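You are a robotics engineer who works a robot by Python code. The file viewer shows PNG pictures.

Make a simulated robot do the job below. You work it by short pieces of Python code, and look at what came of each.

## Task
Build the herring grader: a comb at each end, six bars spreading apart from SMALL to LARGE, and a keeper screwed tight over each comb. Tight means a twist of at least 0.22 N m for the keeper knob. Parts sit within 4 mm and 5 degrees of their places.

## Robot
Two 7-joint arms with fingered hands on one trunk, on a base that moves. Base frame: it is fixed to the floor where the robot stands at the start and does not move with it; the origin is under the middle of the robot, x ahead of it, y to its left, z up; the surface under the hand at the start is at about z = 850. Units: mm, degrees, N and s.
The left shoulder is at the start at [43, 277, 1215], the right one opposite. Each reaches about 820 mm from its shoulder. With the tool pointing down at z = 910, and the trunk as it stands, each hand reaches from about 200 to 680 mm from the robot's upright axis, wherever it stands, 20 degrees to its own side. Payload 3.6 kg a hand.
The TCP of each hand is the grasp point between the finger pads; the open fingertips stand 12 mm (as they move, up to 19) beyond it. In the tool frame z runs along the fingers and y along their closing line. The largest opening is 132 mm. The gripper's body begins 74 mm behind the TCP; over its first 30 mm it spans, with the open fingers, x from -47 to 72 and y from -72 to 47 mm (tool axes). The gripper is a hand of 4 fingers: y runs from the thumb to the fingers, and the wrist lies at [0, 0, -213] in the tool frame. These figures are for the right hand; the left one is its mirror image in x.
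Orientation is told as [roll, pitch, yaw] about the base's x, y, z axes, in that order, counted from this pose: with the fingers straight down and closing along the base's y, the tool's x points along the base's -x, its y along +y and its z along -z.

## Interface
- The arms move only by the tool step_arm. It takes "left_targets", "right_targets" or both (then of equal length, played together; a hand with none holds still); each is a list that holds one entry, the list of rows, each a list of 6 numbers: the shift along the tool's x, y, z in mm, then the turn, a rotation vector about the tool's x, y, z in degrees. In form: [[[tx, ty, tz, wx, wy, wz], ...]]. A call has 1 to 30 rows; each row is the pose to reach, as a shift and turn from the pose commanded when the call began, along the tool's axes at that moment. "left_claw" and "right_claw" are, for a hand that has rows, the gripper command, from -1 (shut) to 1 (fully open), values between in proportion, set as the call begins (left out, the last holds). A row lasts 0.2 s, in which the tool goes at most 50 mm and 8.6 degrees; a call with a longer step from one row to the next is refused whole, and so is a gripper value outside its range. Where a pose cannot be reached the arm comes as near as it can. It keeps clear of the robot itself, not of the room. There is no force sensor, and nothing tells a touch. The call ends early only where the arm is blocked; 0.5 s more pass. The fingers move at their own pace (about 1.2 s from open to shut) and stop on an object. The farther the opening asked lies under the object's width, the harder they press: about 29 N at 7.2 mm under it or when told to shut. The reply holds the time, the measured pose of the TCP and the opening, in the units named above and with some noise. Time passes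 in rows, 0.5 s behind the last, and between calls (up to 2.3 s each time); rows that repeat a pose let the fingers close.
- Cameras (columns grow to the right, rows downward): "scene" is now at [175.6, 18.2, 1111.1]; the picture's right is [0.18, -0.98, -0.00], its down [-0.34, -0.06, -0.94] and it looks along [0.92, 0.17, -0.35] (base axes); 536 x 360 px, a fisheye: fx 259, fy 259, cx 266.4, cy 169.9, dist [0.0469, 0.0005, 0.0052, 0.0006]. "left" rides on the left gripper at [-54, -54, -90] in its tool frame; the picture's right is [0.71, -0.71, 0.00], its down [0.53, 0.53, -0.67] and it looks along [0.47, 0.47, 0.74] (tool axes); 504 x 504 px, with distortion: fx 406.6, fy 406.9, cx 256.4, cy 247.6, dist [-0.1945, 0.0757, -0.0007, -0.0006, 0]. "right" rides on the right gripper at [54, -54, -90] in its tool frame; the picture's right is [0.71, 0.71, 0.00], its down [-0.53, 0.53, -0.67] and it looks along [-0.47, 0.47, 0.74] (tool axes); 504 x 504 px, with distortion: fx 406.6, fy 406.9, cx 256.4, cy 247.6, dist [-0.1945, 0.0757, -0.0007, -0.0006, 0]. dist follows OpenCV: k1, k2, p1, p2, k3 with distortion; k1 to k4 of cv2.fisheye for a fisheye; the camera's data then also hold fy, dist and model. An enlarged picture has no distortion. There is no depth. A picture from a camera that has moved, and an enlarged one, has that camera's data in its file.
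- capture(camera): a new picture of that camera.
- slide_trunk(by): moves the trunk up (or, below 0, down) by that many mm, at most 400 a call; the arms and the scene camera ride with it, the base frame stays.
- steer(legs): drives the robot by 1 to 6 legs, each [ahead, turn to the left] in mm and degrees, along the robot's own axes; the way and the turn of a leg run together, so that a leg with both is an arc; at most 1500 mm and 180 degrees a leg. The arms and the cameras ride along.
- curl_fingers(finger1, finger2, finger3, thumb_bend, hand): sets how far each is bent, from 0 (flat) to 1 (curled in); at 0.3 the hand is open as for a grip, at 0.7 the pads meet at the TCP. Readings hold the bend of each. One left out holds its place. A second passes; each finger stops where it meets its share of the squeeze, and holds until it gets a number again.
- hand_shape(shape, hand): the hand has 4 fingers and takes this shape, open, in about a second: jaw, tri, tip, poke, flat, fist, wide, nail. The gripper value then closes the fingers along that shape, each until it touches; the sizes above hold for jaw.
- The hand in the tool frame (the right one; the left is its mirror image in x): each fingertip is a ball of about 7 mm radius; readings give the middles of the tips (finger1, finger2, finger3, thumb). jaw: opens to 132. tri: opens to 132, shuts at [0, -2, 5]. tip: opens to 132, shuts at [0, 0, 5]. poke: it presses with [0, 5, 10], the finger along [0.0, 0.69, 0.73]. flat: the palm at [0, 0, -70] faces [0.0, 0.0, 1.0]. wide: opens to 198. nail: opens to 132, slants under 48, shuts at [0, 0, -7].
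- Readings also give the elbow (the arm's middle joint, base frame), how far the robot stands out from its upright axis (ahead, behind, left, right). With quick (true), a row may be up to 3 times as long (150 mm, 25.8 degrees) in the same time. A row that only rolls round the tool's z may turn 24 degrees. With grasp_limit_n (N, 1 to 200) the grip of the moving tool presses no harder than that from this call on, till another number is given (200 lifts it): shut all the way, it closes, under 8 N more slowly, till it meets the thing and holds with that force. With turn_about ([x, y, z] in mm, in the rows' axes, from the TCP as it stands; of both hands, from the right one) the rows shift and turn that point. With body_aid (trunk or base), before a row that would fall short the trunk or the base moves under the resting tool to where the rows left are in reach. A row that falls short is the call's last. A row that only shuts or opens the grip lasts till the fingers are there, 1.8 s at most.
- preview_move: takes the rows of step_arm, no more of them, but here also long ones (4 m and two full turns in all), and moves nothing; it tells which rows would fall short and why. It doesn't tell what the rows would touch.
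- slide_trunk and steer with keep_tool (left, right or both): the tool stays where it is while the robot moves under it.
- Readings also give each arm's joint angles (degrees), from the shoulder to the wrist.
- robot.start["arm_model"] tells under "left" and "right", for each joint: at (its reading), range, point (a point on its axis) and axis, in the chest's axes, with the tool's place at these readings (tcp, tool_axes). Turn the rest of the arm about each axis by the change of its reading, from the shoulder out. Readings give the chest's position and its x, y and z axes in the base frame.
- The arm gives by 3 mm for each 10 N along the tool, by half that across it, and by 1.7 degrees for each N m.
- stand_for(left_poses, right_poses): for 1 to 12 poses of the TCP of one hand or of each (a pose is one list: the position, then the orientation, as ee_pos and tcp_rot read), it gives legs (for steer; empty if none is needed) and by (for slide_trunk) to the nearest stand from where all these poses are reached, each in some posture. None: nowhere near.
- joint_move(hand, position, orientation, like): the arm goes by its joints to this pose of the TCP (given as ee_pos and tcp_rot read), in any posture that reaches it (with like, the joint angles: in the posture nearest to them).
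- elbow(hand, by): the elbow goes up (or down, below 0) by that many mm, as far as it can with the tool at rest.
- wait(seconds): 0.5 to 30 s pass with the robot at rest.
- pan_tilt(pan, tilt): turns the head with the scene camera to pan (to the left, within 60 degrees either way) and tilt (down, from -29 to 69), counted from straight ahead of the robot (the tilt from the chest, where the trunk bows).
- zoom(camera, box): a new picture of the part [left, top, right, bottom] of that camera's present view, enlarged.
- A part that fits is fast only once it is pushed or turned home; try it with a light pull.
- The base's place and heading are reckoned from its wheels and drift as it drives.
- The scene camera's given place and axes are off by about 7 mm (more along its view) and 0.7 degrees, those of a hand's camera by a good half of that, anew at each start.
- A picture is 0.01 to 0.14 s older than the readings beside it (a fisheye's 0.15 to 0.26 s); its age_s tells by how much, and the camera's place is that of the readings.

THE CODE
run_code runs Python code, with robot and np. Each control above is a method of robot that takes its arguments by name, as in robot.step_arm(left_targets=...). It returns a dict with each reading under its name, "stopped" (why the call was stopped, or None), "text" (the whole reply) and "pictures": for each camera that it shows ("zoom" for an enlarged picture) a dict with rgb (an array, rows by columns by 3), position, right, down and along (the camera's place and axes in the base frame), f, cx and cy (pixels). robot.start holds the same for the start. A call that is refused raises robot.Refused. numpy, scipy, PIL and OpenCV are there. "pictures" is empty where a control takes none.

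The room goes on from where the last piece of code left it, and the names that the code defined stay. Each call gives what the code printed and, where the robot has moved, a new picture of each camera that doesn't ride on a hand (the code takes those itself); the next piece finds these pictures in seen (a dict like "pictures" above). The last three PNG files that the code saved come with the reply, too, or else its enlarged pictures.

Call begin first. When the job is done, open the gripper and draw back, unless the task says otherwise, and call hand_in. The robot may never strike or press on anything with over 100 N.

Request:
begin()

```text
The code runs in /workdir/runs/start0.
time: 0.0
left_ee_pos: [471.2, 361.2, 1176.9]
left_tcp_rot: [0.0, 0.0, 0.0]
left_gripper_width: 132.1
left_shape: jaw
left_bend: [0.3, 0.3, 0.3, 0.3]
left_fingertips: [[-73.0, 0.0, 4.2], [-0.2, 73.7, 4.6], [73.5, 0.7, 4.6], [-0.1, -72.5, 4.7]]
left_joint angles: [82.2, 70.3, -49.4, 88.9, -81.1, 113.3, -50.3]
left_elbow: [250.9, 505.0, 1277.5]
right_ee_pos: [349.7, -61.7, 1177.4]
right_tcp_rot: [0.0, 0.0, -0.1]
right_gripper_width: 132.0
right_shape: jaw
right_bend: [0.3, 0.3, 0.3, 0.3]
right_fingertips: [[71.6, 0.3, 4.4], [-0.6, 71.4, 5.0], [-72.5, 0.0, 4.6], [-0.1, -73.4, 5.1]]
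right_joint angles: [95.6, 34.4, -50.2, 105.4, 106.5, -110.7, 5.4]
right_elbow: [342.5, -331.3, 1281.3]
trunk travel left (down, up): [-475.0, 201.0]
robot x, y, heading: [-3.4, 0.2, -0.0]
stands out: [552.0, 250.0, 576.0, 392.0]
chest position: [4.2, -0.0, 1197.3]
chest axes: [[0.9999, 0.0, -0.0157], [0.0, 1.0, 0.0], [0.0157, 0.0, 0.9999]]
head pan, tilt: [10.4, 20.2]
at 0 s; pictures: scene
```

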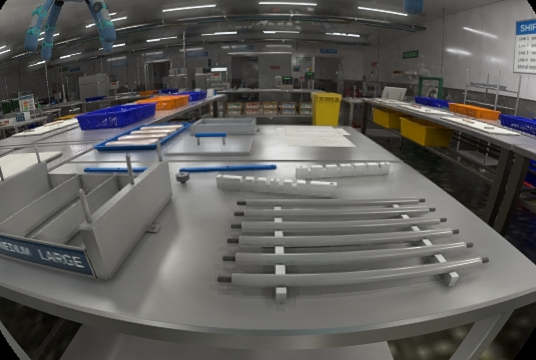

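```python
import numpy as np, cv2, json
from PIL import Image
print(robot.start.keys())
print({k:(v if k!='rgb' else v.shape) for k,v in robot.start['pictures']['scene'].items()})
print(robot.start['arm_model'])
def save(p,name,s=1):
    im=Image.fromarray(np.asarray(p['rgb'] if isinstance(p,dict) else p).astype(np.uint8))
    if s!=1: im=im.resize((int(im.width*s),int(im.height*s)),Image.LANCZOS)
    im.save(name)
r=robot.pan_tilt(pan=35,tilt=30)
print(r['text'])
save(r['pictures']['scene'],'a.png',2)
```

```text
dict_keys(['stopped', 'text', 'time', 'left_ee_pos', 'left_tcp_rot', 'left_gripper_width', 'left_shape', 'left_bend', 'left_fingertips', 'left_joint angles', 'left_elbow', 'right_ee_pos', 'right_tcp_rot', 'right_gripper_width', 'right_shape', 'right_bend', 'right_fingertips', 'right_joint angles', 'right_elbow', 'trunk travel left (down, up)', 'robot x, y, heading', 'stands out', 'chest position', 'chest axes', 'head pan, tilt', 'pictures', 'arm_model'])
{'position': array([ 175.6,   18.2, 1111.1]), 'right': array([ 1.798e-01, -9.837e-01, -1.000e-04]), 'down': array([-0.3408, -0.0622, -0.9381]), 'along': array([ 0.9228,  0.1687, -0.3464]), 'f': 259.0, 'cx': 266.4, 'cy': 169.9, 'fy': 259.0, 'dist': array([0.0469, 0.0005, 0.0052, 0.0006]), 'model': 'fisheye', 'age_s': 0.214, 'rgb': (360, 536, 3)}
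{'left': {'at': [82.2, 70.33, -49.36, 88.88, -81.1, 113.29, -50.34], 'range': [[-66.0, 170.0], [-23.0, 147.0], [-147.0, 147.0], [2.0, 144.0], [-164.0, 164.0], [-115.0, 115.0], [-172.0, 172.0]], 'point': [[18.9, 214.5, 1.5], [38.8, 277.4, 18.1], [94.4, 351.2, 33.0], [244.2, 505.9, 79.6], [325.8, 475.2, 121.5], [463.1, 360.5, 201.2], [464.0, 360.5, 146.2]], 'axis': [[0.0003, -0.9553, -0.2956], [0.1349, -0.2928, 0.9466], [-0.5941, -0.7884, -0.1592], [0.4141, -0.1301, -0.9009], [-0.7011, 0.5857, -0.4068], [0.6376, 0.7703, 0.0101], [-0.016, 0.0001, 0.9999]], 'slides': [False, False, False, False, False, False, False], 'tcp': [466.5, 360.5, -11.7], 'tool_axes': [[-0.9999, -0.0007, -0.016], [-0.0007, 1.0, -0.0001], [0.016, -0.0001, -0.9999]]}, 'right': {'at': [95.63, 34.45, -50.17, 105.37, 106.53, -110.68, 5.42], 'range': [[-66.0, 170.0], [-23.0, 147.0], [-147.0, 147.0], [2.0, 144.0], [-164.0, 164.0], [-115.0, 115.0], [-172.0, 172.0]], 'point': [[18.9, -214.6, 1.5], [38.9, -276.1, 22.6], [127.8, -300.1, 39.3], [340.1, -329.8, 90.2], [359.4, -244.3, 130.8], [341.0, -61.9, 199.8], [341.8, -61.9, 144.8]], 'axis': [[-0.0003, -0.9554, 0.2955], [0.099, -0.2941, -0.9506], [0.9502, -0.2558, 0.1781], [-0.2653, -0.3641, 0.8928], [-0.0941, 0.9313, 0.3518], [0.9954, 0.0947, 0.0157], [0.0158, 0.0001, -0.9999]], 'slides': [False, False, False, False, False, False, False], 'tcp': [344.3, -61.8, -13.1], 'tool_axes': [[-0.9999, -0.0002, -0.0158], [-0.0002, 1.0, 0.0001], [0.0158, 0.0001, -0.9999]]}}
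time: 1.3
left_ee_pos: [471.4, 361.1, 1176.5]
left_tcp_rot: [0.0, 0.1, 0.0]
left_gripper_width: 132.1
left_shape: jaw
left_bend: [0.3, 0.3, 0.3, 0.3]
left_fingertips: [[-73.0, 0.0, 4.2], [-0.2, 73.7, 4.6], [73.5, 0.7, 4.6], [-0.1, -72.5, 4.7]]
left_joint angles: [82.2, 70.3, -49.4, 88.8, -81.1, 113.3, -50.4]
left_elbow: [250.4, 506.0, 1271.3]
right_ee_pos: [349.7, -61.4, 1175.2]
right_tcp_rot: [0.0, 0.1, -0.1]
right_gripper_width: 132.0
right_shape: jaw
right_bend: [0.3, 0.3, 0.3, 0.3]
right_fingertips: [[71.6, 0.3, 4.4], [-0.6, 71.4, 5.0], [-72.5, 0.0, 4.6], [-0.1, -73.4, 5.1]]
right_joint angles: [95.5, 34.5, -50.2, 105.4, 106.5, -110.6, 5.4]
right_elbow: [346.6, -329.4, 1283.3]
trunk travel left (down, up): [-475.0, 201.0]
robot x, y, heading: [-3.4, 0.2, -0.0]
stands out: [552.0, 250.0, 576.0, 392.0]
chest position: [4.2, 0.1, 1197.3]
chest axes: [[0.9999, 0.0, -0.0157], [0.0, 1.0, 0.0], [0.0157, 0.0, 0.9999]]
head pan, tilt: [35.1, 29.9]
Traceback (most recent call last):
  File "code1", line 13, in <module>
    save(r['pictures']['scene'],'a.png',2)
         ~~~~~~~~~~~~~^^^^^^^^^
KeyError: 'scene'
at 1 s; pictures: scene
```

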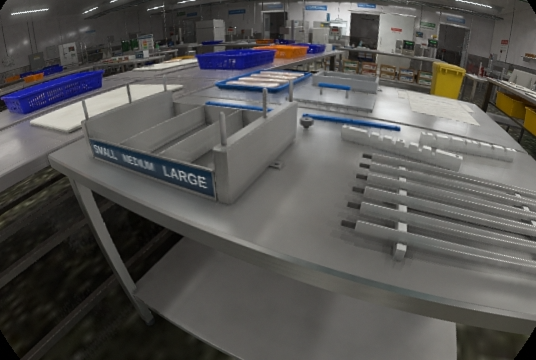

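```python
L0=robot.capture(camera='left');R0=robot.capture(camera='right')
print(L0['pictures'].keys())
pl=L0['pictures']['left'];pr=R0['pictures']['right']
print({k:v for k,v in pl.items() if k!='rgb'})
print({k:v for k,v in pr.items() if k!='rgb'})
save(pl,'a.png',2);save(pr,'b.png',2)
S=robot.capture(camera='scene')['pictures']['scene'];save(S,'c.png',2)
```

```text
dict_keys(['left'])
{'position': array([ 525.9,  306.3, 1266. ]), 'right': array([-0.7061, -0.7081,  0.0011]), 'down': array([-0.5262,  0.5258,  0.6683]), 'along': array([-0.4739,  0.4712, -0.7438]), 'f': 406.6, 'cx': 256.4, 'cy': 247.6, 'fy': 406.9, 'dist': array([-0.1945,  0.0757, -0.0007, -0.0006,  0.    ]), 'model': 'radial', 'age_s': 0.02}
{'position': array([ 294.9, -116.2, 1267.8]), 'right': array([-0.7066,  0.7076,  0.0026]), 'down': array([0.5288, 0.5256, 0.6664]), 'along': array([ 0.4702,  0.4723, -0.7456]), 'f': 406.6, 'cx': 256.4, 'cy': 247.6, 'fy': 406.9, 'dist': array([-0.1945,  0.0757, -0.0007, -0.0006,  0.    ]), 'model': 'radial', 'age_s': 0.022}
at 1 s; pictures: a.png, b.png, c.png
```

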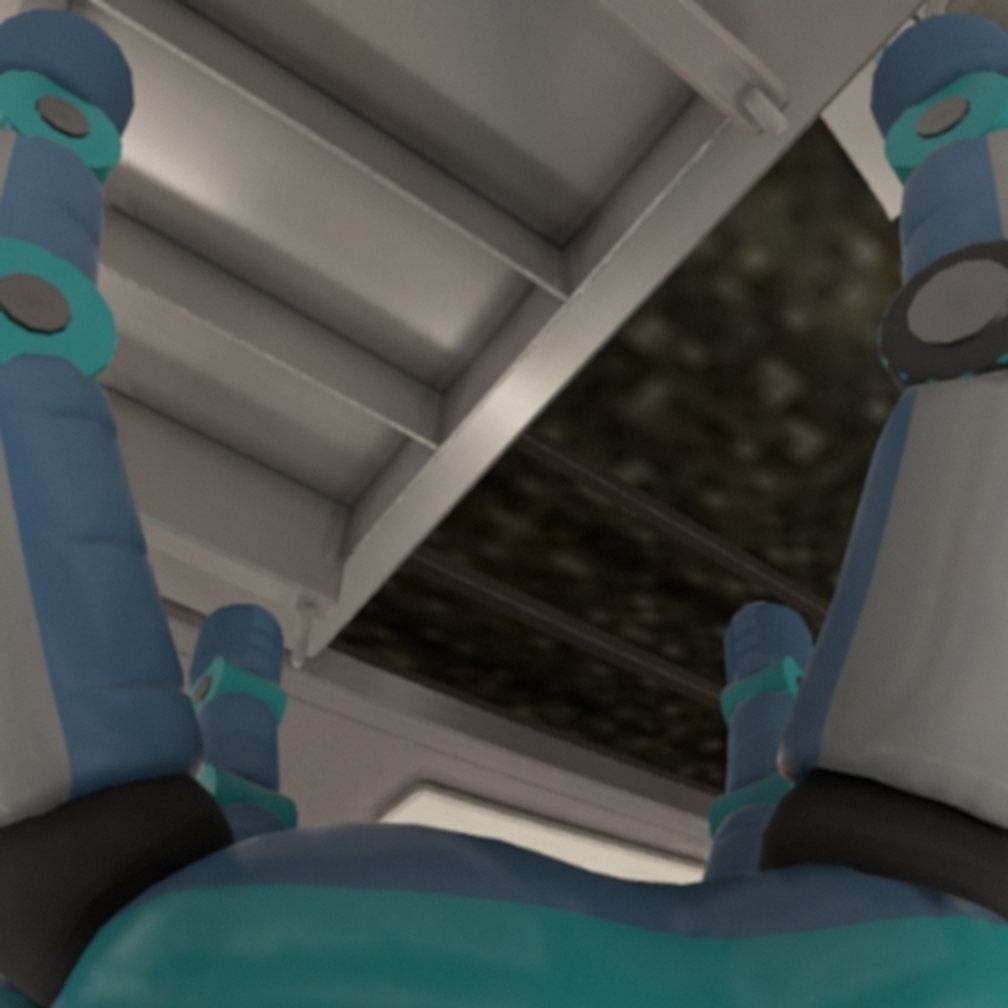

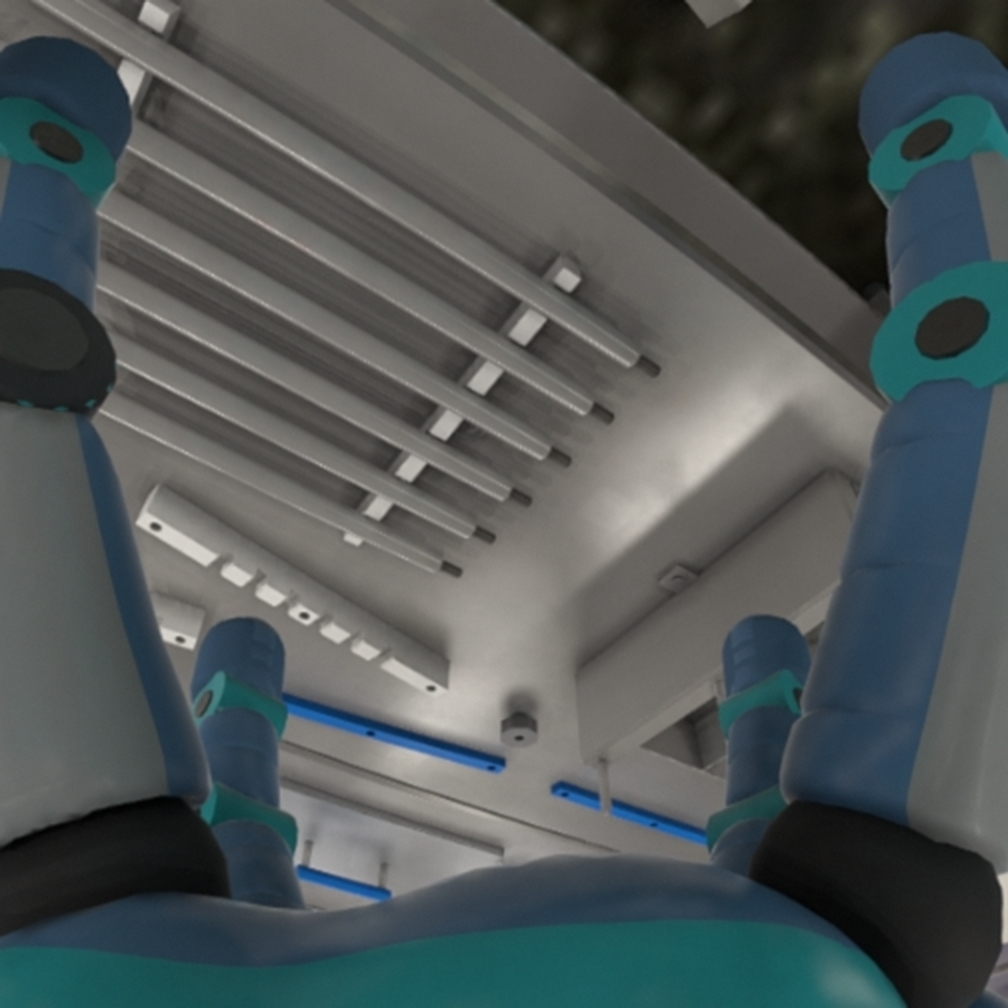

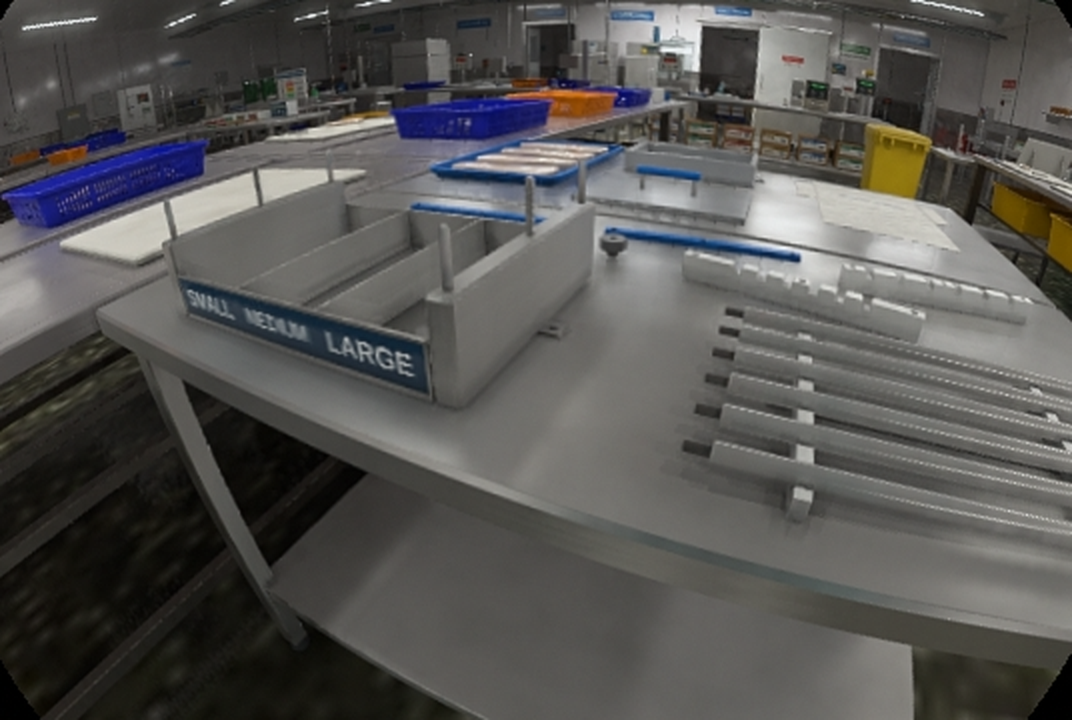

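```python
from scipy.spatial.transform import Rotation as Rot
def proj(p,P):
    P=np.asarray(P,float); d=P-np.asarray(p['position'])
    x=d@np.asarray(p['right']);y=d@np.asarray(p['down']);z=d@np.asarray(p['along'])
    m=p.get('model');f=p['f'];fy=p.get('fy',f)
    if m=='fisheye':
        k=p['dist'];r=np.hypot(x,y)+1e-9;th=np.arctan2(r,z)
        td=th*(1+k[0]*th**2+k[1]*th**4+k[2]*th**6+k[3]*th**8)
        u=x/r*td;v=y/r*td
    else:
        z=np.where(z>1,z,np.nan)
        u=x/z;v=y/z
        if m=='radial':
            k1,k2,p1,p2,k3=p['dist'];r2=u*u+v*v
            c=1+k1*r2+k2*r2**2+k3*r2**3
            u,v=u*c+2*p1*u*v+p2*(r2+2*u*u), v*c+p1*(r2+2*v*v)+2*p2*u*v
    return np.stack([u*f+p['cx'],v*fy+p['cy']],-1)
def ray(p,uv):
    f=p['f'];fy=p.get('fy',f);m=p.get('model')
    K=np.array([[f,0,p['cx']],[0,fy,p['cy']],[0,0,1.]])
    a=np.array(uv,float).reshape(-1,1,2)
    if m=='fisheye':
        u=(a[:,0,0]-p['cx'])/f;v=(a[:,0,1]-p['cy'])/fy;td=np.hypot(u,v)+1e-12;th=td.copy();k=p['dist']
        for _ in range(20): th=td/(1+k[0]*th**2+k[1]*th**4+k[2]*th**6+k[3]*th**8)
        n=np.stack([u/td*np.sin(th),v/td*np.sin(th),np.cos(th)],-1)
    else:
        if m=='radial': q=cv2.undistortPointsIter(a,K,np.array(p['dist'],float),None,None,(3,50,1e-9))[:,0]
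        else: q=np.stack([(a[:,0,0]-p['cx'])/f,(a[:,0,1]-p['cy'])/fy],-1)
        n=np.c_[q,np.ones(len(q))]
    d=n@np.array([p['right'],p['down'],p['along']])
    d/=np.linalg.norm(d,axis=1,keepdims=True)
    return d[0] if np.ndim(uv)==1 else d
def hit(p,uv,z):
    d=ray(p,uv);o=np.asarray(p['position'])
    t=(z-o[2])/d[...,2]
    return o+d*np.asarray(t)[...,None]
def tri(obs):
    A=np.zeros((3,3));b=np.zeros(3)
    for p,uv in obs:
        d=ray(p,uv);M=np.eye(3)-np.outer(d,d);A+=M;b+=M@np.asarray(p['position'])
    X=np.linalg.solve(A,b)
    return X,[float(np.linalg.norm(np.cross(X-p['position'],ray(p,uv)))) for p,uv in obs]
def ortho(p,z,x0,x1,y0,y1,s=1.0,grid=50):
    # picture up = +x, left = +y
    xs=x1-(np.arange(int((x1-x0)*s))+.5)/s; ys=y1-(np.arange(int((y1-y0)*s))+.5)/s
    X,Y=np.meshgrid(xs,ys,indexing='ij')
    uv=np.nan_to_num(proj(p,np.stack([X,Y,np.full_like(X,z)],-1)),nan=-10).astype(np.float32)
    im=cv2.remap(np.ascontiguousarray(p['rgb']),uv[...,0],uv[...,1],cv2.INTER_CUBIC)
    if grid:
        for x in range(int(np.ceil(x0/grid))*grid,int(x1),grid):
            r=int((x1-x)*s);cv2.line(im,(0,r),(12,r),(255,255,0),1);cv2.putText(im,str(x),(14,r+4),0,.4,(255,255,0),1)
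            for y in range(int(np.ceil(y0/grid))*grid,int(y1),grid):
                cv2.drawMarker(im,(int((y1-y)*s),r),(255,255,0),cv2.MARKER_CROSS,5,1)
        for y in range(int(np.ceil(y0/grid))*grid,int(y1),grid):
            c=int((y1-y)*s);cv2.putText(im,str(y),(c-12,12),0,.4,(255,255,0),1)
    return im
def cap(c): 
    return robot.capture(camera=c)['pictures'][c]
def zoom(c,box):
    return robot.zoom(camera=c,box=[float(b) for b in box])['pictures']['zoom']
r=robot.slide_trunk(by=195);print(r['text'])
r=robot.pan_tilt(pan=10,tilt=42)
S1=cap('scene');save(S1,'a.png',2)
save(ortho(S1,850,200,1200,-500,700,0.9,100),'b.png')
```

```text
time: 4.2
left_ee_pos: [471.3, 361.3, 1370.5]
left_tcp_rot: [0.0, 0.1, 0.0]
left_gripper_width: 132.1
left_shape: jaw
left_bend: [0.3, 0.3, 0.3, 0.3]
left_fingertips: [[-73.0, 0.0, 4.2], [-0.2, 73.7, 4.6], [73.5, 0.7, 4.6], [-0.1, -72.5, 4.7]]
left_joint angles: [80.3, 68.6, -46.8, 87.7, -82.8, 115.1, -50.6]
left_elbow: [250.6, 504.3, 1459.3]
right_ee_pos: [349.2, -61.8, 1371.1]
right_tcp_rot: [0.0, 0.1, -0.1]
right_gripper_width: 132.0
right_shape: jaw
right_bend: [0.3, 0.3, 0.3, 0.3]
right_fingertips: [[71.6, 0.3, 4.4], [-0.6, 71.4, 5.0], [-72.5, 0.0, 4.6], [-0.1, -73.4, 5.1]]
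right_joint angles: [93.4, 32.7, -47.9, 104.4, 105.1, -113.1, 5.4]
right_elbow: [344.5, -325.8, 1465.4]
trunk travel left (down, up): [-670.0, 6.0]
robot x, y, heading: [-3.4, 0.2, -0.0]
stands out: [552.0, 250.0, 574.0, 387.0]
chest position: [1.4, 0.5, 1388.3]
chest axes: [[1.0, 0.0, -0.0007], [0.0, 1.0, -0.0001], [0.0007, 0.0001, 1.0]]
head pan, tilt: [35.1, 29.9]
at 5 s; pictures: scene, a.png, b.png
```

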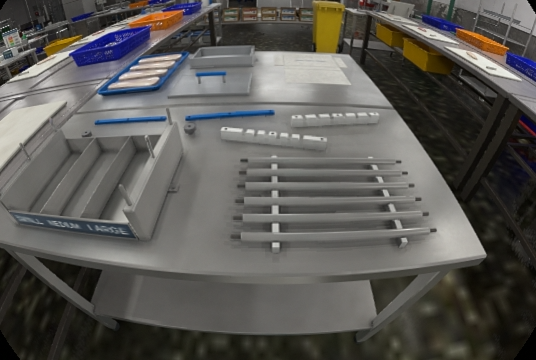

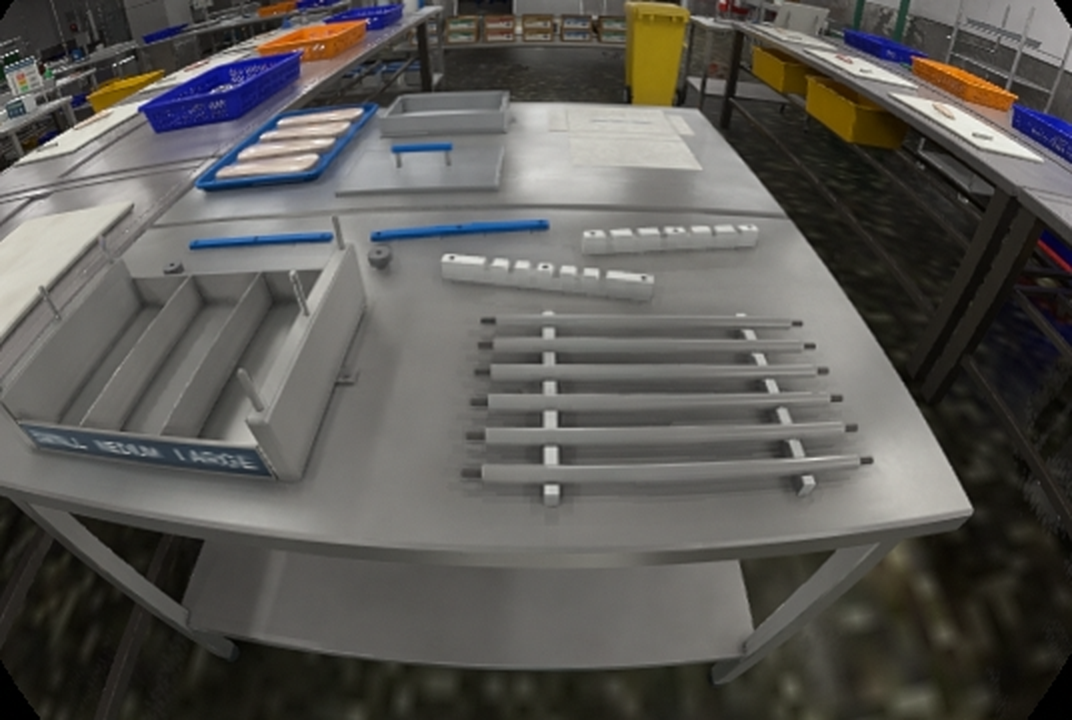

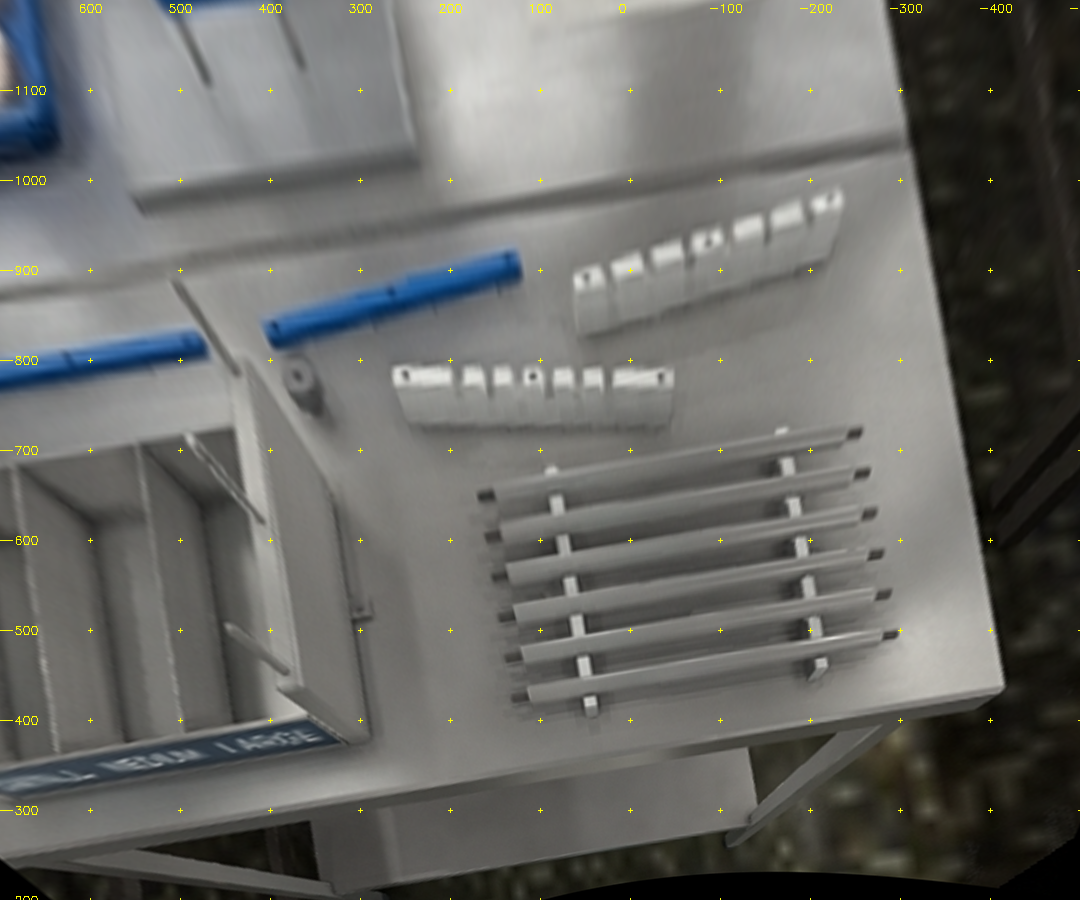

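```python
z1=zoom('scene',[270,40,360,100]);save(z1,'a.png',1.5)
z2=zoom('scene',[210,100,390,165]);save(z2,'b.png',1.5)
z3=zoom('scene',[70,95,210,175]);save(z3,'c.png',1.5)
print(z1['rgb'].shape,{k:v for k,v in z1.items() if k!='rgb'})
```

```text
(536, 536, 3) {'position': array([ 164.5,   15.7, 1267.9]), 'right': array([ 1.739e-01, -9.848e-01, -1.000e-04]), 'down': array([-0.6587, -0.1162, -0.7434]), 'along': array([ 0.7321,  0.1294, -0.6688]), 'f': 1367.2, 'cx': -19.8, 'cy': 841.8, 'age_s': 0.223}
at 5 s; pictures: a.png, b.png, c.png
```

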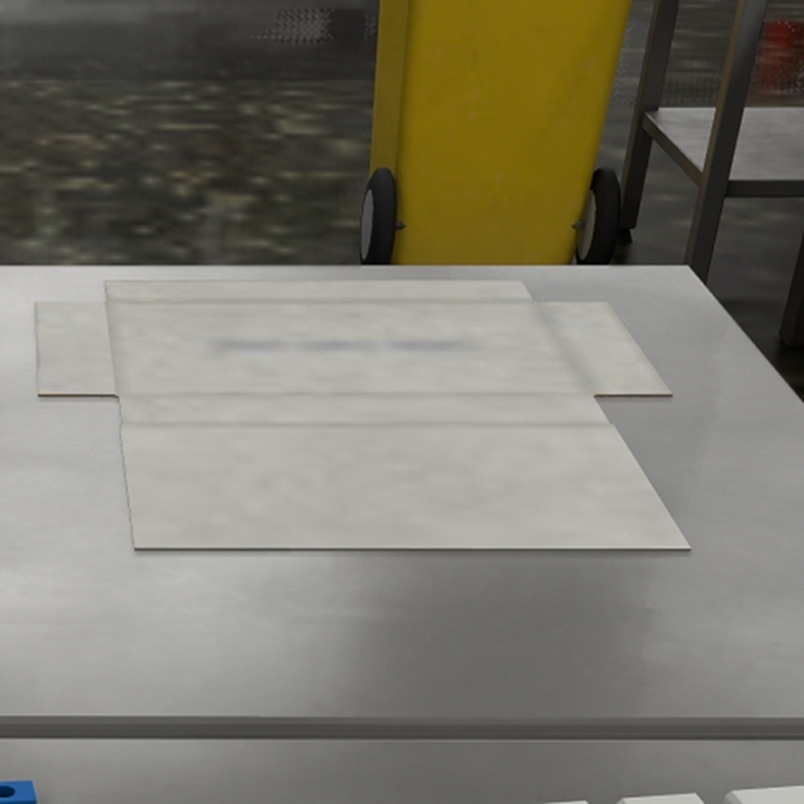

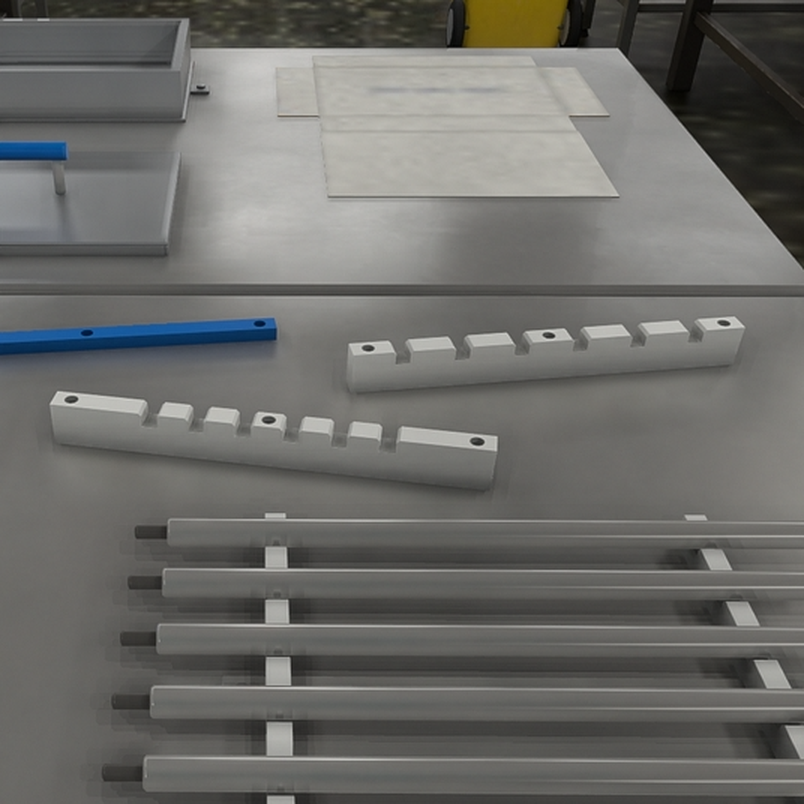

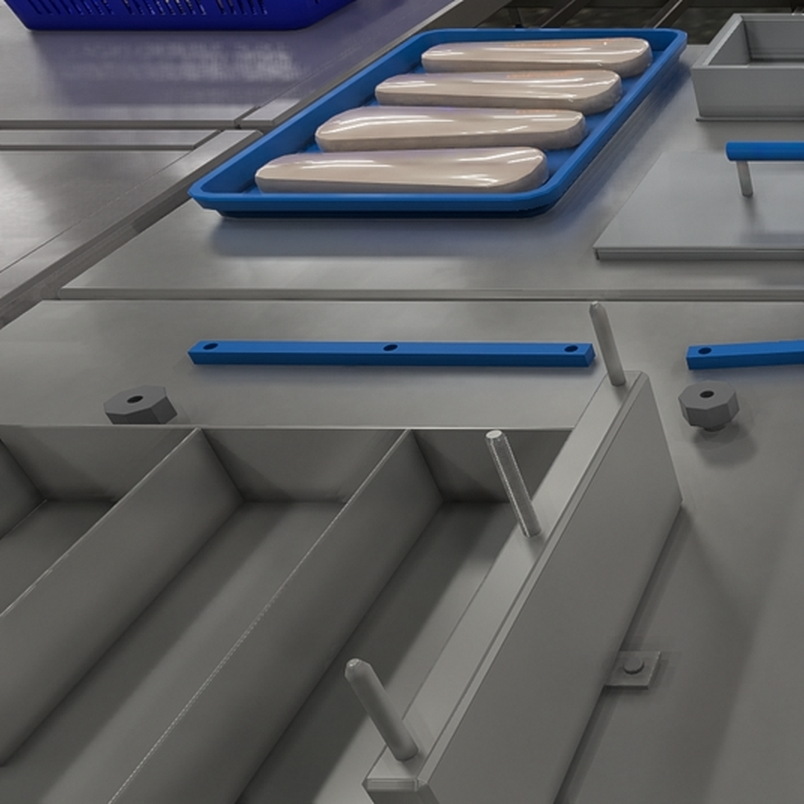

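```python
r=robot.pan_tilt(pan=10,tilt=69)
S2=cap('scene');save(S2,'a.png',2)
for nm,h,pose in [('combW','r',[870,-80,875,0,0,0]),('keep1','l',[865,260,860,0,0,0]),('keep2','l',[790,620,860,0,0,0]),('combN','r',[740,110,875,0,0,0]),('keep1 tilt','l',[865,260,860,0,-30,0])]:
    r=robot.stand_for(**{('left_poses' if h=='l' else 'right_poses'):[pose]})
    print(nm,r['text'])
r=robot.pan_tilt(pan=45,tilt=40)
S3=cap('scene');save(S3,'b.png',2)
```

```text
combW legs: [[0.0, -45.0], [212.1, 0.0], [0.0, 135.0]]
by: -200.0
keep1 legs: [[0.0, 45.0], [106.1, 0.0], [0.0, -105.0]]
by: -300.0
keep2 legs: [[0.0, -90.0], [-450.0, 0.0], [0.0, 30.0]]
by: -300.0
combN legs: [[0.0, -90.0], [-150.0, 0.0], [0.0, 150.0]]
by: -300.0
keep1 tilt legs: [[75.0, 0.0], [0.0, -60.0]]
by: -200.0
at 8 s; pictures: scene, a.png, b.png
```

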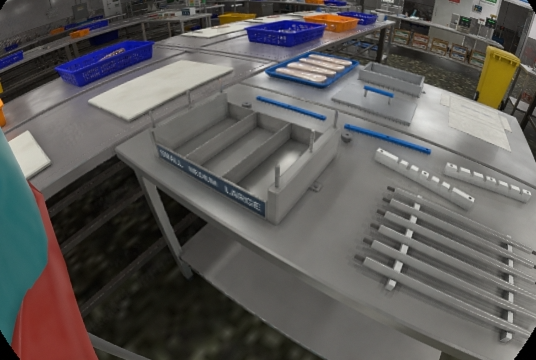

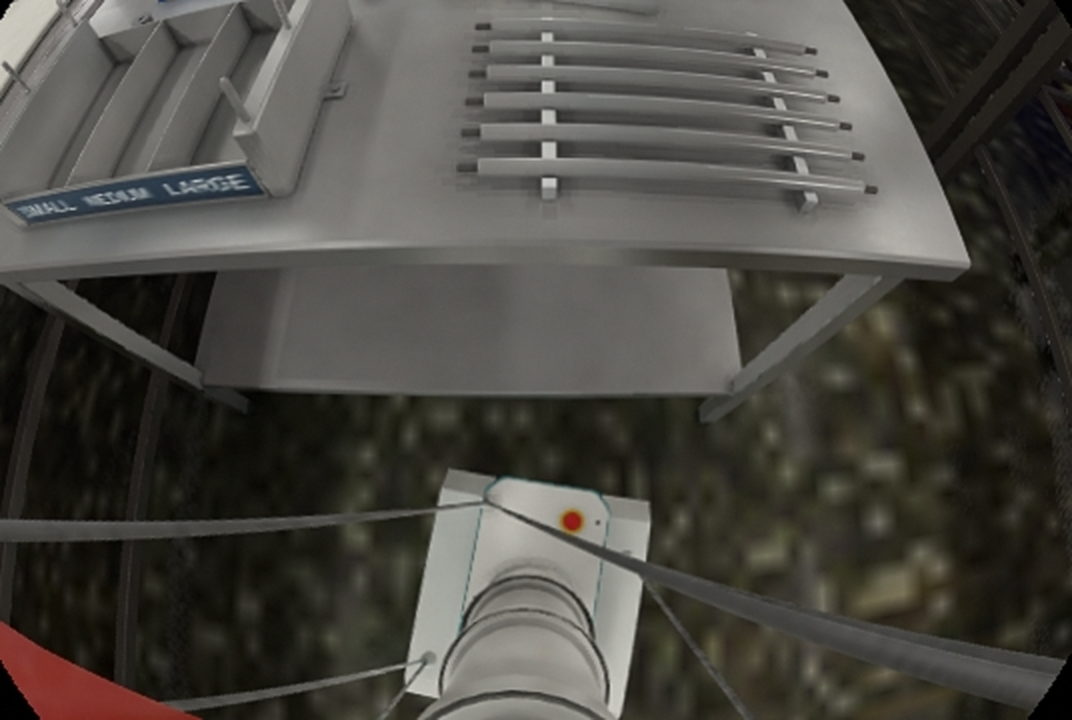

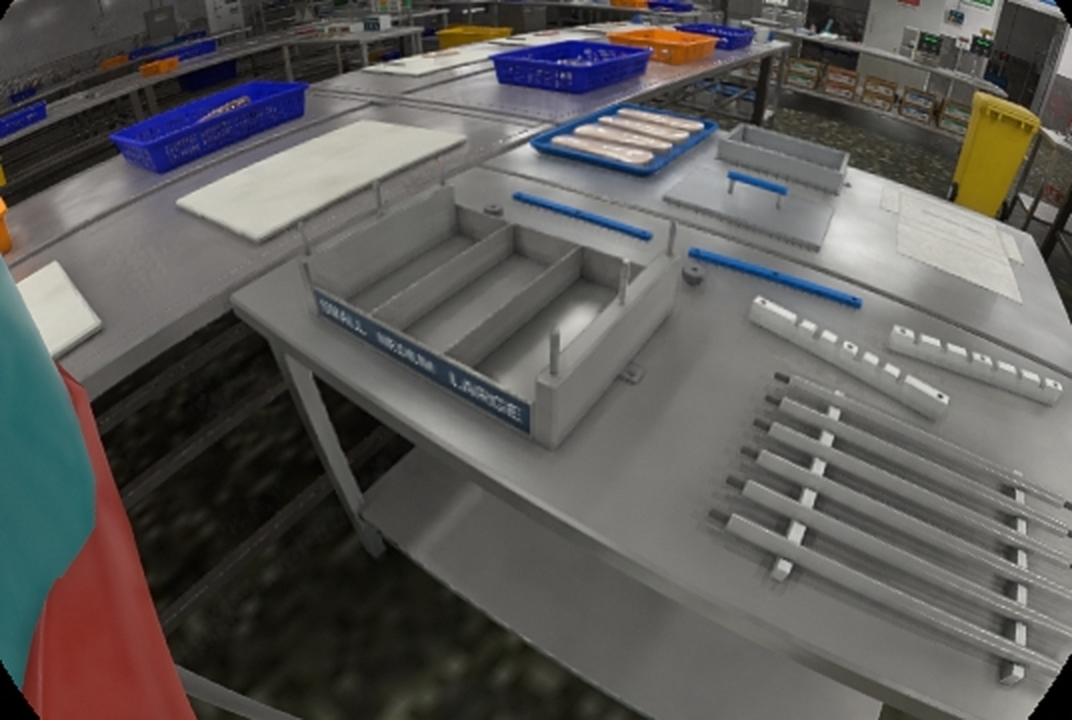

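```python
np.set_printoptions(precision=1,suppress=True)
th=np.radians(10);U=np.array([np.cos(th),np.sin(th),0]);V=np.array([-np.sin(th),np.cos(th),0])
def uv(P): P=np.asarray(P);return np.array([P@U,P@V,P[2]])
print(S2['position'])
for nm,px,zs in [('foot l',(245,410),[0]),('foot r',(707,420),[0]),('shelf l',(203,385),[150,200,250]),('shelf r',(738,393),[150,200,250]),('base fl',(448,469),[100,200,300]),('base fr',(650,501),[100,200,300]),('base top f',(545,481),[200,300,400]),('tab r',(968,262),[850]),('tab m',(540,240),[850]),('tab l',(0,268),[850])]:
    for z in zs:
        P=hit(S2,np.array(px)/2,z);print(nm,P,uv(P))
```

```text
[ 134.    10.3 1232.4]
foot l [272.3 813.3   0. ] [409.4 753.6   0. ]
foot r [ 466.9 -372.9    0. ] [ 395.1 -448.3    0. ]
shelf l [288.4 858.6 150. ] [433.1 795.5 150. ]
shelf l [281.3 819.4 200. ] [419.3 758.1 200. ]
shelf l [274.1 780.2 250. ] [405.4 720.8 250. ]
shelf r [ 499.5 -395.8  150. ] [ 423.2 -476.5  150. ]
shelf r [ 482.6 -377.   200. ] [ 409.8 -455.1  200. ]
shelf r [ 465.7 -358.3  250. ] [ 396.4 -433.7  250. ]
base fl [234.1 216.6 100. ] [268.1 172.7 100. ]
base fl [225.2 198.4 200. ] [256.3 156.3 200. ]
base fl [216.4 180.2 300. ] [244.4 139.9 300. ]
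base fr [ 239.  -229.8  100. ] [ 195.5 -267.8  100. ]
base fr [ 229.8 -208.6  200. ] [ 190.  -245.3  200. ]
base fr [ 220.5 -187.4  300. ] [ 184.6 -222.8  300. ]
base top f [237.1   4.2 200. ] [234.2 -37.  200. ]
base top f [227.1   4.8 300. ] [224.5 -34.7 300. ]
base top f [217.1   5.4 400. ] [214.8 -32.4 400. ]
tab r [ 450.6 -413.   850. ] [ 372. -485.  850.]
tab m [371.7  46.  850. ] [374.1 -19.2 850. ]
tab l [258.5 709.9 850. ] [377.8 654.3 850. ]
at 8 s; pictures: none, as the robot has not moved
```

```python
AM=robot.start['arm_model']
R0m=np.diag([-1.,1,-1])
def rpy2R(rpy): return Rot.from_euler('xyz',rpy,degrees=True).as_matrix()@R0m
def R2rpy(R): return Rot.from_matrix(R@R0m.T).as_euler('xyz',degrees=True)
def fk(h,q,full=False):
    m=AM[h];R=np.eye(3);t=np.zeros(3);pts=[];axs=[]
    for i in range(7):
        a=np.array(m['axis'][i]);a/=np.linalg.norm(a);p=np.array(m['point'][i])
        pts.append(R@p+t);axs.append(R@a)
        Ri=Rot.from_rotvec(a*np.radians(q[i]-m['at'][i])).as_matrix()
        t=R@(p-Ri@p)+t;R=R@Ri
    P=R@np.array(m['tcp'])+t;Rt=R@np.array(m['tool_axes']).T
    return (P,Rt,np.array(pts),np.array(axs)) if full else (P,Rt)
st=robot.wait(seconds=0.5)
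def chest(st): return np.array(st['chest position']),np.array(st['chest axes']).T
c,Rc=chest(st)
for h in ['left','right']:
    P,R=fk(h,st[h+'_joint angles']);print(c+Rc@P,st[h+'_ee_pos'],R2rpy(Rc@R),st[h+'_tcp_rot'])
    pts=np.array(AM[h]['point']);print(np.linalg.norm(pts[3]-pts[1]),np.linalg.norm(pts[5]-pts[3]),np.linalg.norm(np.array(AM[h]['tcp'])-pts[5]))
from scipy.optimize import least_squares
def ik(h,P,R,q0,w=0.02):
    lo,hi=np.array(AM[h]['range']).T;lo=lo+2;hi=hi-2;q0=np.clip(q0,lo+.1,hi-.1)
    def f(q):
        p,r=fk(h,q);return np.r_[p-P,Rot.from_matrix(r@R.T).as_rotvec()*300,w*(q-q0)]
    def J(q):
        p,r,pts,axs=fk(h,q,True);k=np.pi/180
        return np.vstack([np.cross(axs,p-pts).T*k,axs.T*300*k,w*np.eye(7)])
    s=least_squares(f,q0,J,bounds=(lo,hi),max_nfev=60)
    return s.x,np.linalg.norm(s.fun[:6])
for x in [500,600,640,660,680]:
  for cz in [1100,1200,1300]:
    q,e=ik('right',np.array([x,-277,880-cz]),R0m,np.array([60,20,-50,60,100,-80,5.]))
    print(x,cz,q,round(e,1),fk('right',q,True)[2][3]+[0,0,cz])
```

```text
[ 470.6  360.4 1371.9] [471.4, 360.7, 1370.5] [-0.1  0.   0. ] [0.0, 0.1, 0.0]
313.3427197175642 289.5598901781806 212.92714716540956
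[ 348.6  -61.4 1372.5] [350.4, -61.1, 1372.5] [0. 0. 0.] [0.0, 0.1, -0.1]
313.3287251434187 289.4535886804654 212.92559733390442
500 1100 [ 66.1  54.6 -57.5  90.8  82.7 -94.3 -42.7] 0.0 [ 283.8 -468.7 1075.1]
500 1200 [ 59.9  50.7 -64.5  86.1  76.7 -83.  -44.4] 0.0 [ 280.2 -460.8 1134.4]
500 1300 [ 55.   43.7 -71.1  74.6  72.6 -71.7 -48.2] 0.0 [ 279.7 -436.8 1191.7]
600 1100 [ 76.6  39.6 -63.6  53.5  82.6 -91.2 -62.3] 0.0 [ 331.6 -385.5 1090.5]
600 1200 [ 70.   33.9 -67.2  46.   80.4 -80.9 -65.7] 0.0 [ 329.7 -367.7 1143. ]
600 1300 [ 67.3  16.1 -67.8  11.9  81.3 -69.3 -83.2] 1.2 [ 329.  -280.1 1198.7]
640 1100 [ 84.   24.6 -66.4  18.5  83.4 -88.6 -80.4] 0.1 [ 351.2 -296.6 1103.1]
640 1200 [ 77.   18.7 -70.1  11.2  85.6 -77.7 -84. ] 9.3 [ 345.3 -277.7 1152.9]
640 1300 [ 68.4  16.  -69.5  11.1  82.9 -66.7 -83.6] 32.4 [ 331.  -277.9 1203.7]
660 1100 [ 85.9  21.5 -72.   11.1  88.8 -85.9 -84.2] 15.4 [ 352.  -277.1 1105.8]
660 1200 [ 77.2  18.7 -69.9  11.1  85.3 -76.2 -84. ] 25.4 [ 345.6 -277.5 1154.2]
660 1300 [ 68.8  16.2 -69.6  11.1  83.  -65.4 -83.5] 48.2 [ 331.8 -277.9 1205.8]
680 1100 [ 86.   21.5 -71.9  11.1  88.5 -84.2 -84.2] 31.7 [ 352.  -277.1 1105.9]
680 1200 [ 77.5  18.8 -70.9  11.1  86.1 -74.6 -83.9] 41.6 [ 345.8 -277.5 1155.4]
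680 1300 [ 69.2  16.3 -69.7  11.1  82.9 -64.2 -83.5] 64.0 [ 332.5 -277.9 1207.8]
at 9 s; pictures: scene
```

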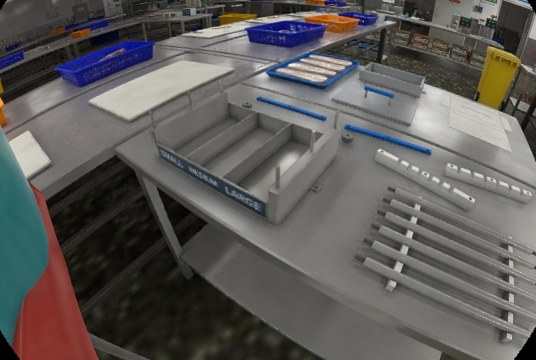

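```python
def state(n=1):
    rs=[robot.capture(camera='left') for _ in range(n)]
    return rs
def brief(r,hs=('left','right')):
    s='t %.1f stop %s | '%(r['time'],r['stopped'])
    for h in hs:
        s+='%s pos %s rot %s w %s q %s el %s | '%(h,r[h+'_ee_pos'],r[h+'_tcp_rot'],r[h+'_gripper_width'],r[h+'_joint angles'],r[h+'_elbow'])
    print(s+'base %s chest %s'%(r['robot x, y, heading'],r['chest position']))
rs=state(8)
print(np.array([r['right_ee_pos']+r['right_tcp_rot'] if isinstance(r['right_ee_pos'],list) else np.r_[r['right_ee_pos'],r['right_tcp_rot']] for r in rs]))
print([r['time'] for r in rs], type(rs[0]['right_ee_pos']))
print(np.array([r['pictures']['left']['position'] for r in rs]))
r=robot.steer(legs=[[0,10],[66,0],[0,52]]);print(r['text'])
r=robot.pan_tilt(pan=-50,tilt=69);S=cap('scene');save(S,'a.png',2)
r=robot.pan_tilt(pan=-45,tilt=40);S=cap('scene');save(S,'b.png',2)
```

```text
Traceback (most recent call last):
  File "code8", line 11, in <module>
    print(np.array([r['right_ee_pos']+r['right_tcp_rot'] if isinstance(r['right_ee_pos'],list) else np.r_[r['right_ee_pos'],r['right_tcp_rot']] for r in rs]))
                                                                       ~^^^^^^^^^^^^^^^^
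KeyError: 'right_ee_pos'
at 9 s; pictures: none, as the robot has not moved
```

```python
print(rs[0].keys(), rs[0]['text'])
print(np.array([r['pictures']['left']['position'] for r in rs]))
print([list(r['pictures']['left']['along']) for r in rs])
rs=[robot.wait(seconds=0.5) for _ in range(8)]
print(np.array([np.r_[r['right_ee_pos'],r['right_tcp_rot'],r['left_ee_pos'],r['left_tcp_rot'],r['chest position']] for r in rs]))
r=robot.steer(legs=[[0,10],[66,0],[0,52]]);print(r['text'])
r=robot.pan_tilt(pan=-50,tilt=69);S=cap('scene');save(S,'a.png',2)
r=robot.pan_tilt(pan=-45,tilt=40);S=cap('scene');save(S,'b.png',2)
```

```text
dict_keys(['stopped', 'text', 'taken', 'pictures']) taken
[[ 525.   307.  1462.2]
 [ 525.   307.  1462.2]
 [ 525.   307.  1462.2]
 [ 525.   307.  1462.2]
 [ 525.   307.  1462.2]
 [ 525.   307.  1462.2]
 [ 525.   307.  1462.2]
 [ 525.   307.  1462.2]]
[[np.float64(-0.4744), np.float64(0.4717), np.float64(-0.7433)], [np.float64(-0.4744), np.float64(0.4717), np.float64(-0.7433)], [np.float64(-0.4744), np.float64(0.4717), np.float64(-0.7433)], [np.float64(-0.4744), np.float64(0.4717), np.float64(-0.7433)], [np.float64(-0.4744), np.float64(0.4717), np.float64(-0.7433)], [np.float64(-0.4744), np.float64(0.4717), np.float64(-0.7433)], [np.float64(-0.4744), np.float64(0.4717), np.float64(-0.7433)], [np.float64(-0.4744), np.float64(0.4717), np.float64(-0.7433)]]
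[[ 350.4  -61.1 1372.5    0.     0.1   -0.1  471.4  360.7 1370.5    0.
     0.1    0.     1.2    0.4 1388.4]
 [ 350.4  -61.1 1372.5    0.     0.1   -0.1  471.4  360.7 1370.5    0.
     0.1    0.     1.2    0.4 1388.4]
 [ 350.4  -61.1 1372.5    0.     0.1   -0.1  471.4  360.7 1370.5    0.
     0.1    0.     1.2    0.4 1388.4]
 [ 350.4  -61.1 1372.5    0.     0.1   -0.1  471.4  360.7 1370.5    0.
     0.1    0.     1.2    0.4 1388.4]
 [ 350.4  -61.1 1372.5    0.     0.1   -0.1  471.4  360.7 1370.5    0.
     0.1    0.     1.2    0.4 1388.4]
 [ 350.4  -61.1 1372.5    0.     0.1   -0.1  471.4  360.7 1370.5    0.
     0.1    0.     1.2    0.4 1388.4]
 [ 350.4  -61.1 1372.5    0.     0.1   -0.1  471.4  360.7 1370.5    0.
     0.1    0.     1.2    0.4 1388.4]
 [ 350.4  -61.1 1372.5    0.     0.1   -0.1  471.4  360.7 1370.5    0.
     0.1    0.     1.2    0.4 1388.4]]
time: 18.9
left_ee_pos: [22.8, 595.0, 1370.3]
left_tcp_rot: [0.0, 0.1, 57.5]
left_gripper_width: 132.1
left_shape: jaw
left_bend: [0.3, 0.3, 0.3, 0.3]
left_fingertips: [[-73.0, 0.0, 4.2], [-0.2, 73.7, 4.6], [73.5, 0.7, 4.6], [-0.1, -72.5, 4.7]]
left_joint angles: [80.2, 68.8, -46.7, 87.8, -82.7, 115.1, -50.8]
left_elbow: [-215.4, 487.9, 1462.2]
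right_ee_pos: [313.4, 266.6, 1372.5]
right_tcp_rot: [-0.1, 0.0, 57.5]
right_gripper_width: 132.0
right_shape: jaw
right_bend: [0.3, 0.3, 0.3, 0.3]
right_fingertips: [[71.6, 0.3, 4.4], [-0.6, 71.4, 5.0], [-72.5, 0.0, 4.6], [-0.1, -73.4, 5.1]]
right_joint angles: [93.5, 32.6, -47.9, 104.3, 105.1, -113.1, 5.4]
right_elbow: [532.5, 118.9, 1464.8]
trunk travel left (down, up): [-667.0, 9.0]
robot x, y, heading: [76.6, 1.8, 57.5]
stands out: [552.0, 260.0, 575.0, 386.0]
chest position: [75.4, 3.8, 1389.7]
chest axes: [[0.5378, 0.8431, -0.001], [-0.8431, 0.5378, -0.0002], [0.0004, 0.001, 1.0]]
head pan, tilt: [45.1, 40.1]
stopped in leg 3: the robot was blocked; the commanded pose is now the measured one
at 22 s; pictures: scene, a.png, b.png
```

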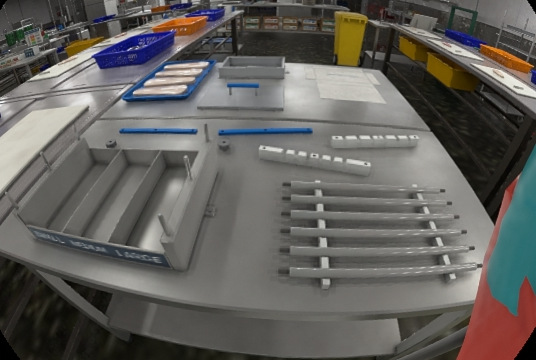

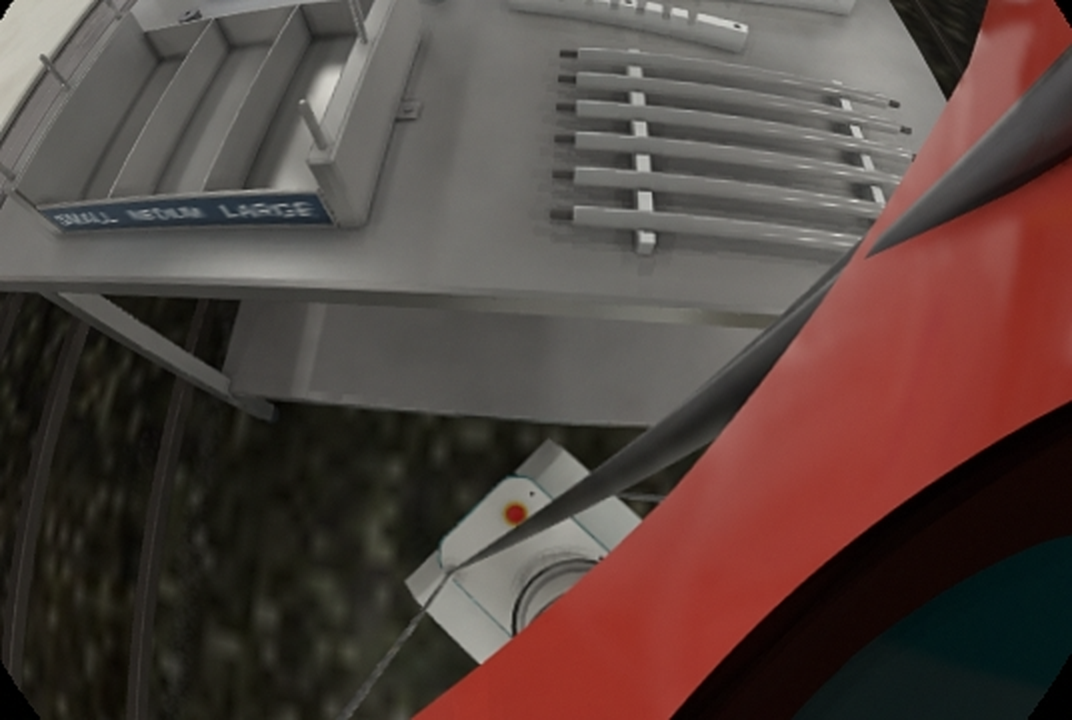

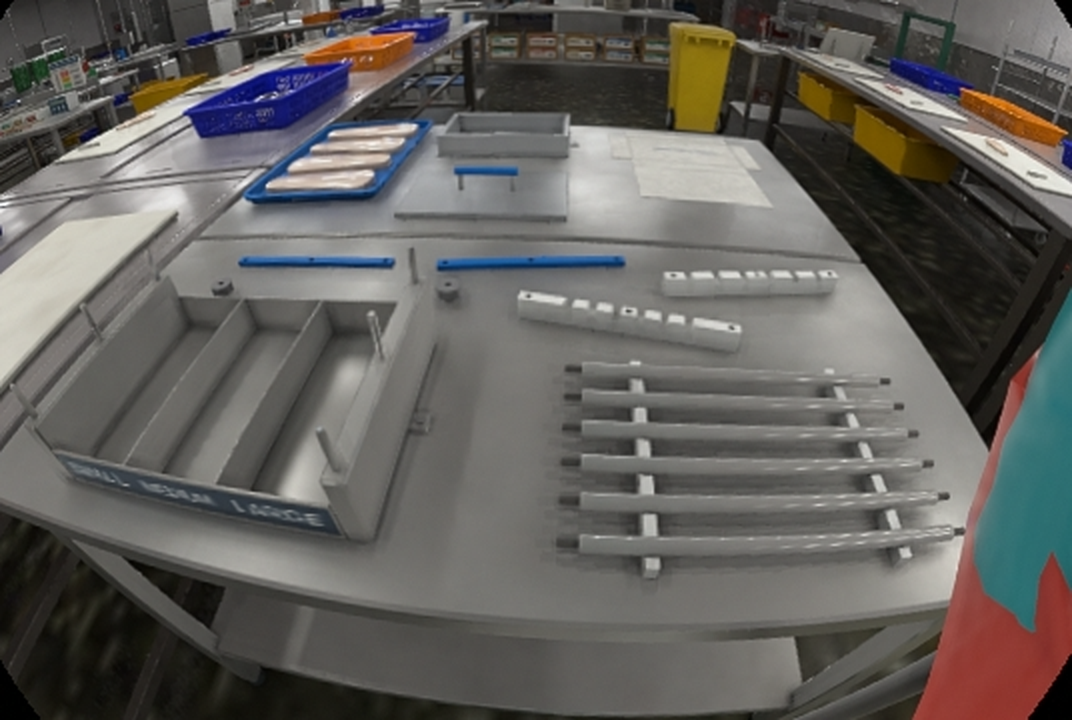

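```python
r=robot.pan_tilt(pan=-25,tilt=69);S4=cap('scene');save(S4,'a.png',2)
z=zoom('scene',[250,180,400,330]);save(z,'b.png',1.7)
```

```text
at 24 s; pictures: scene, a.png, b.png
```

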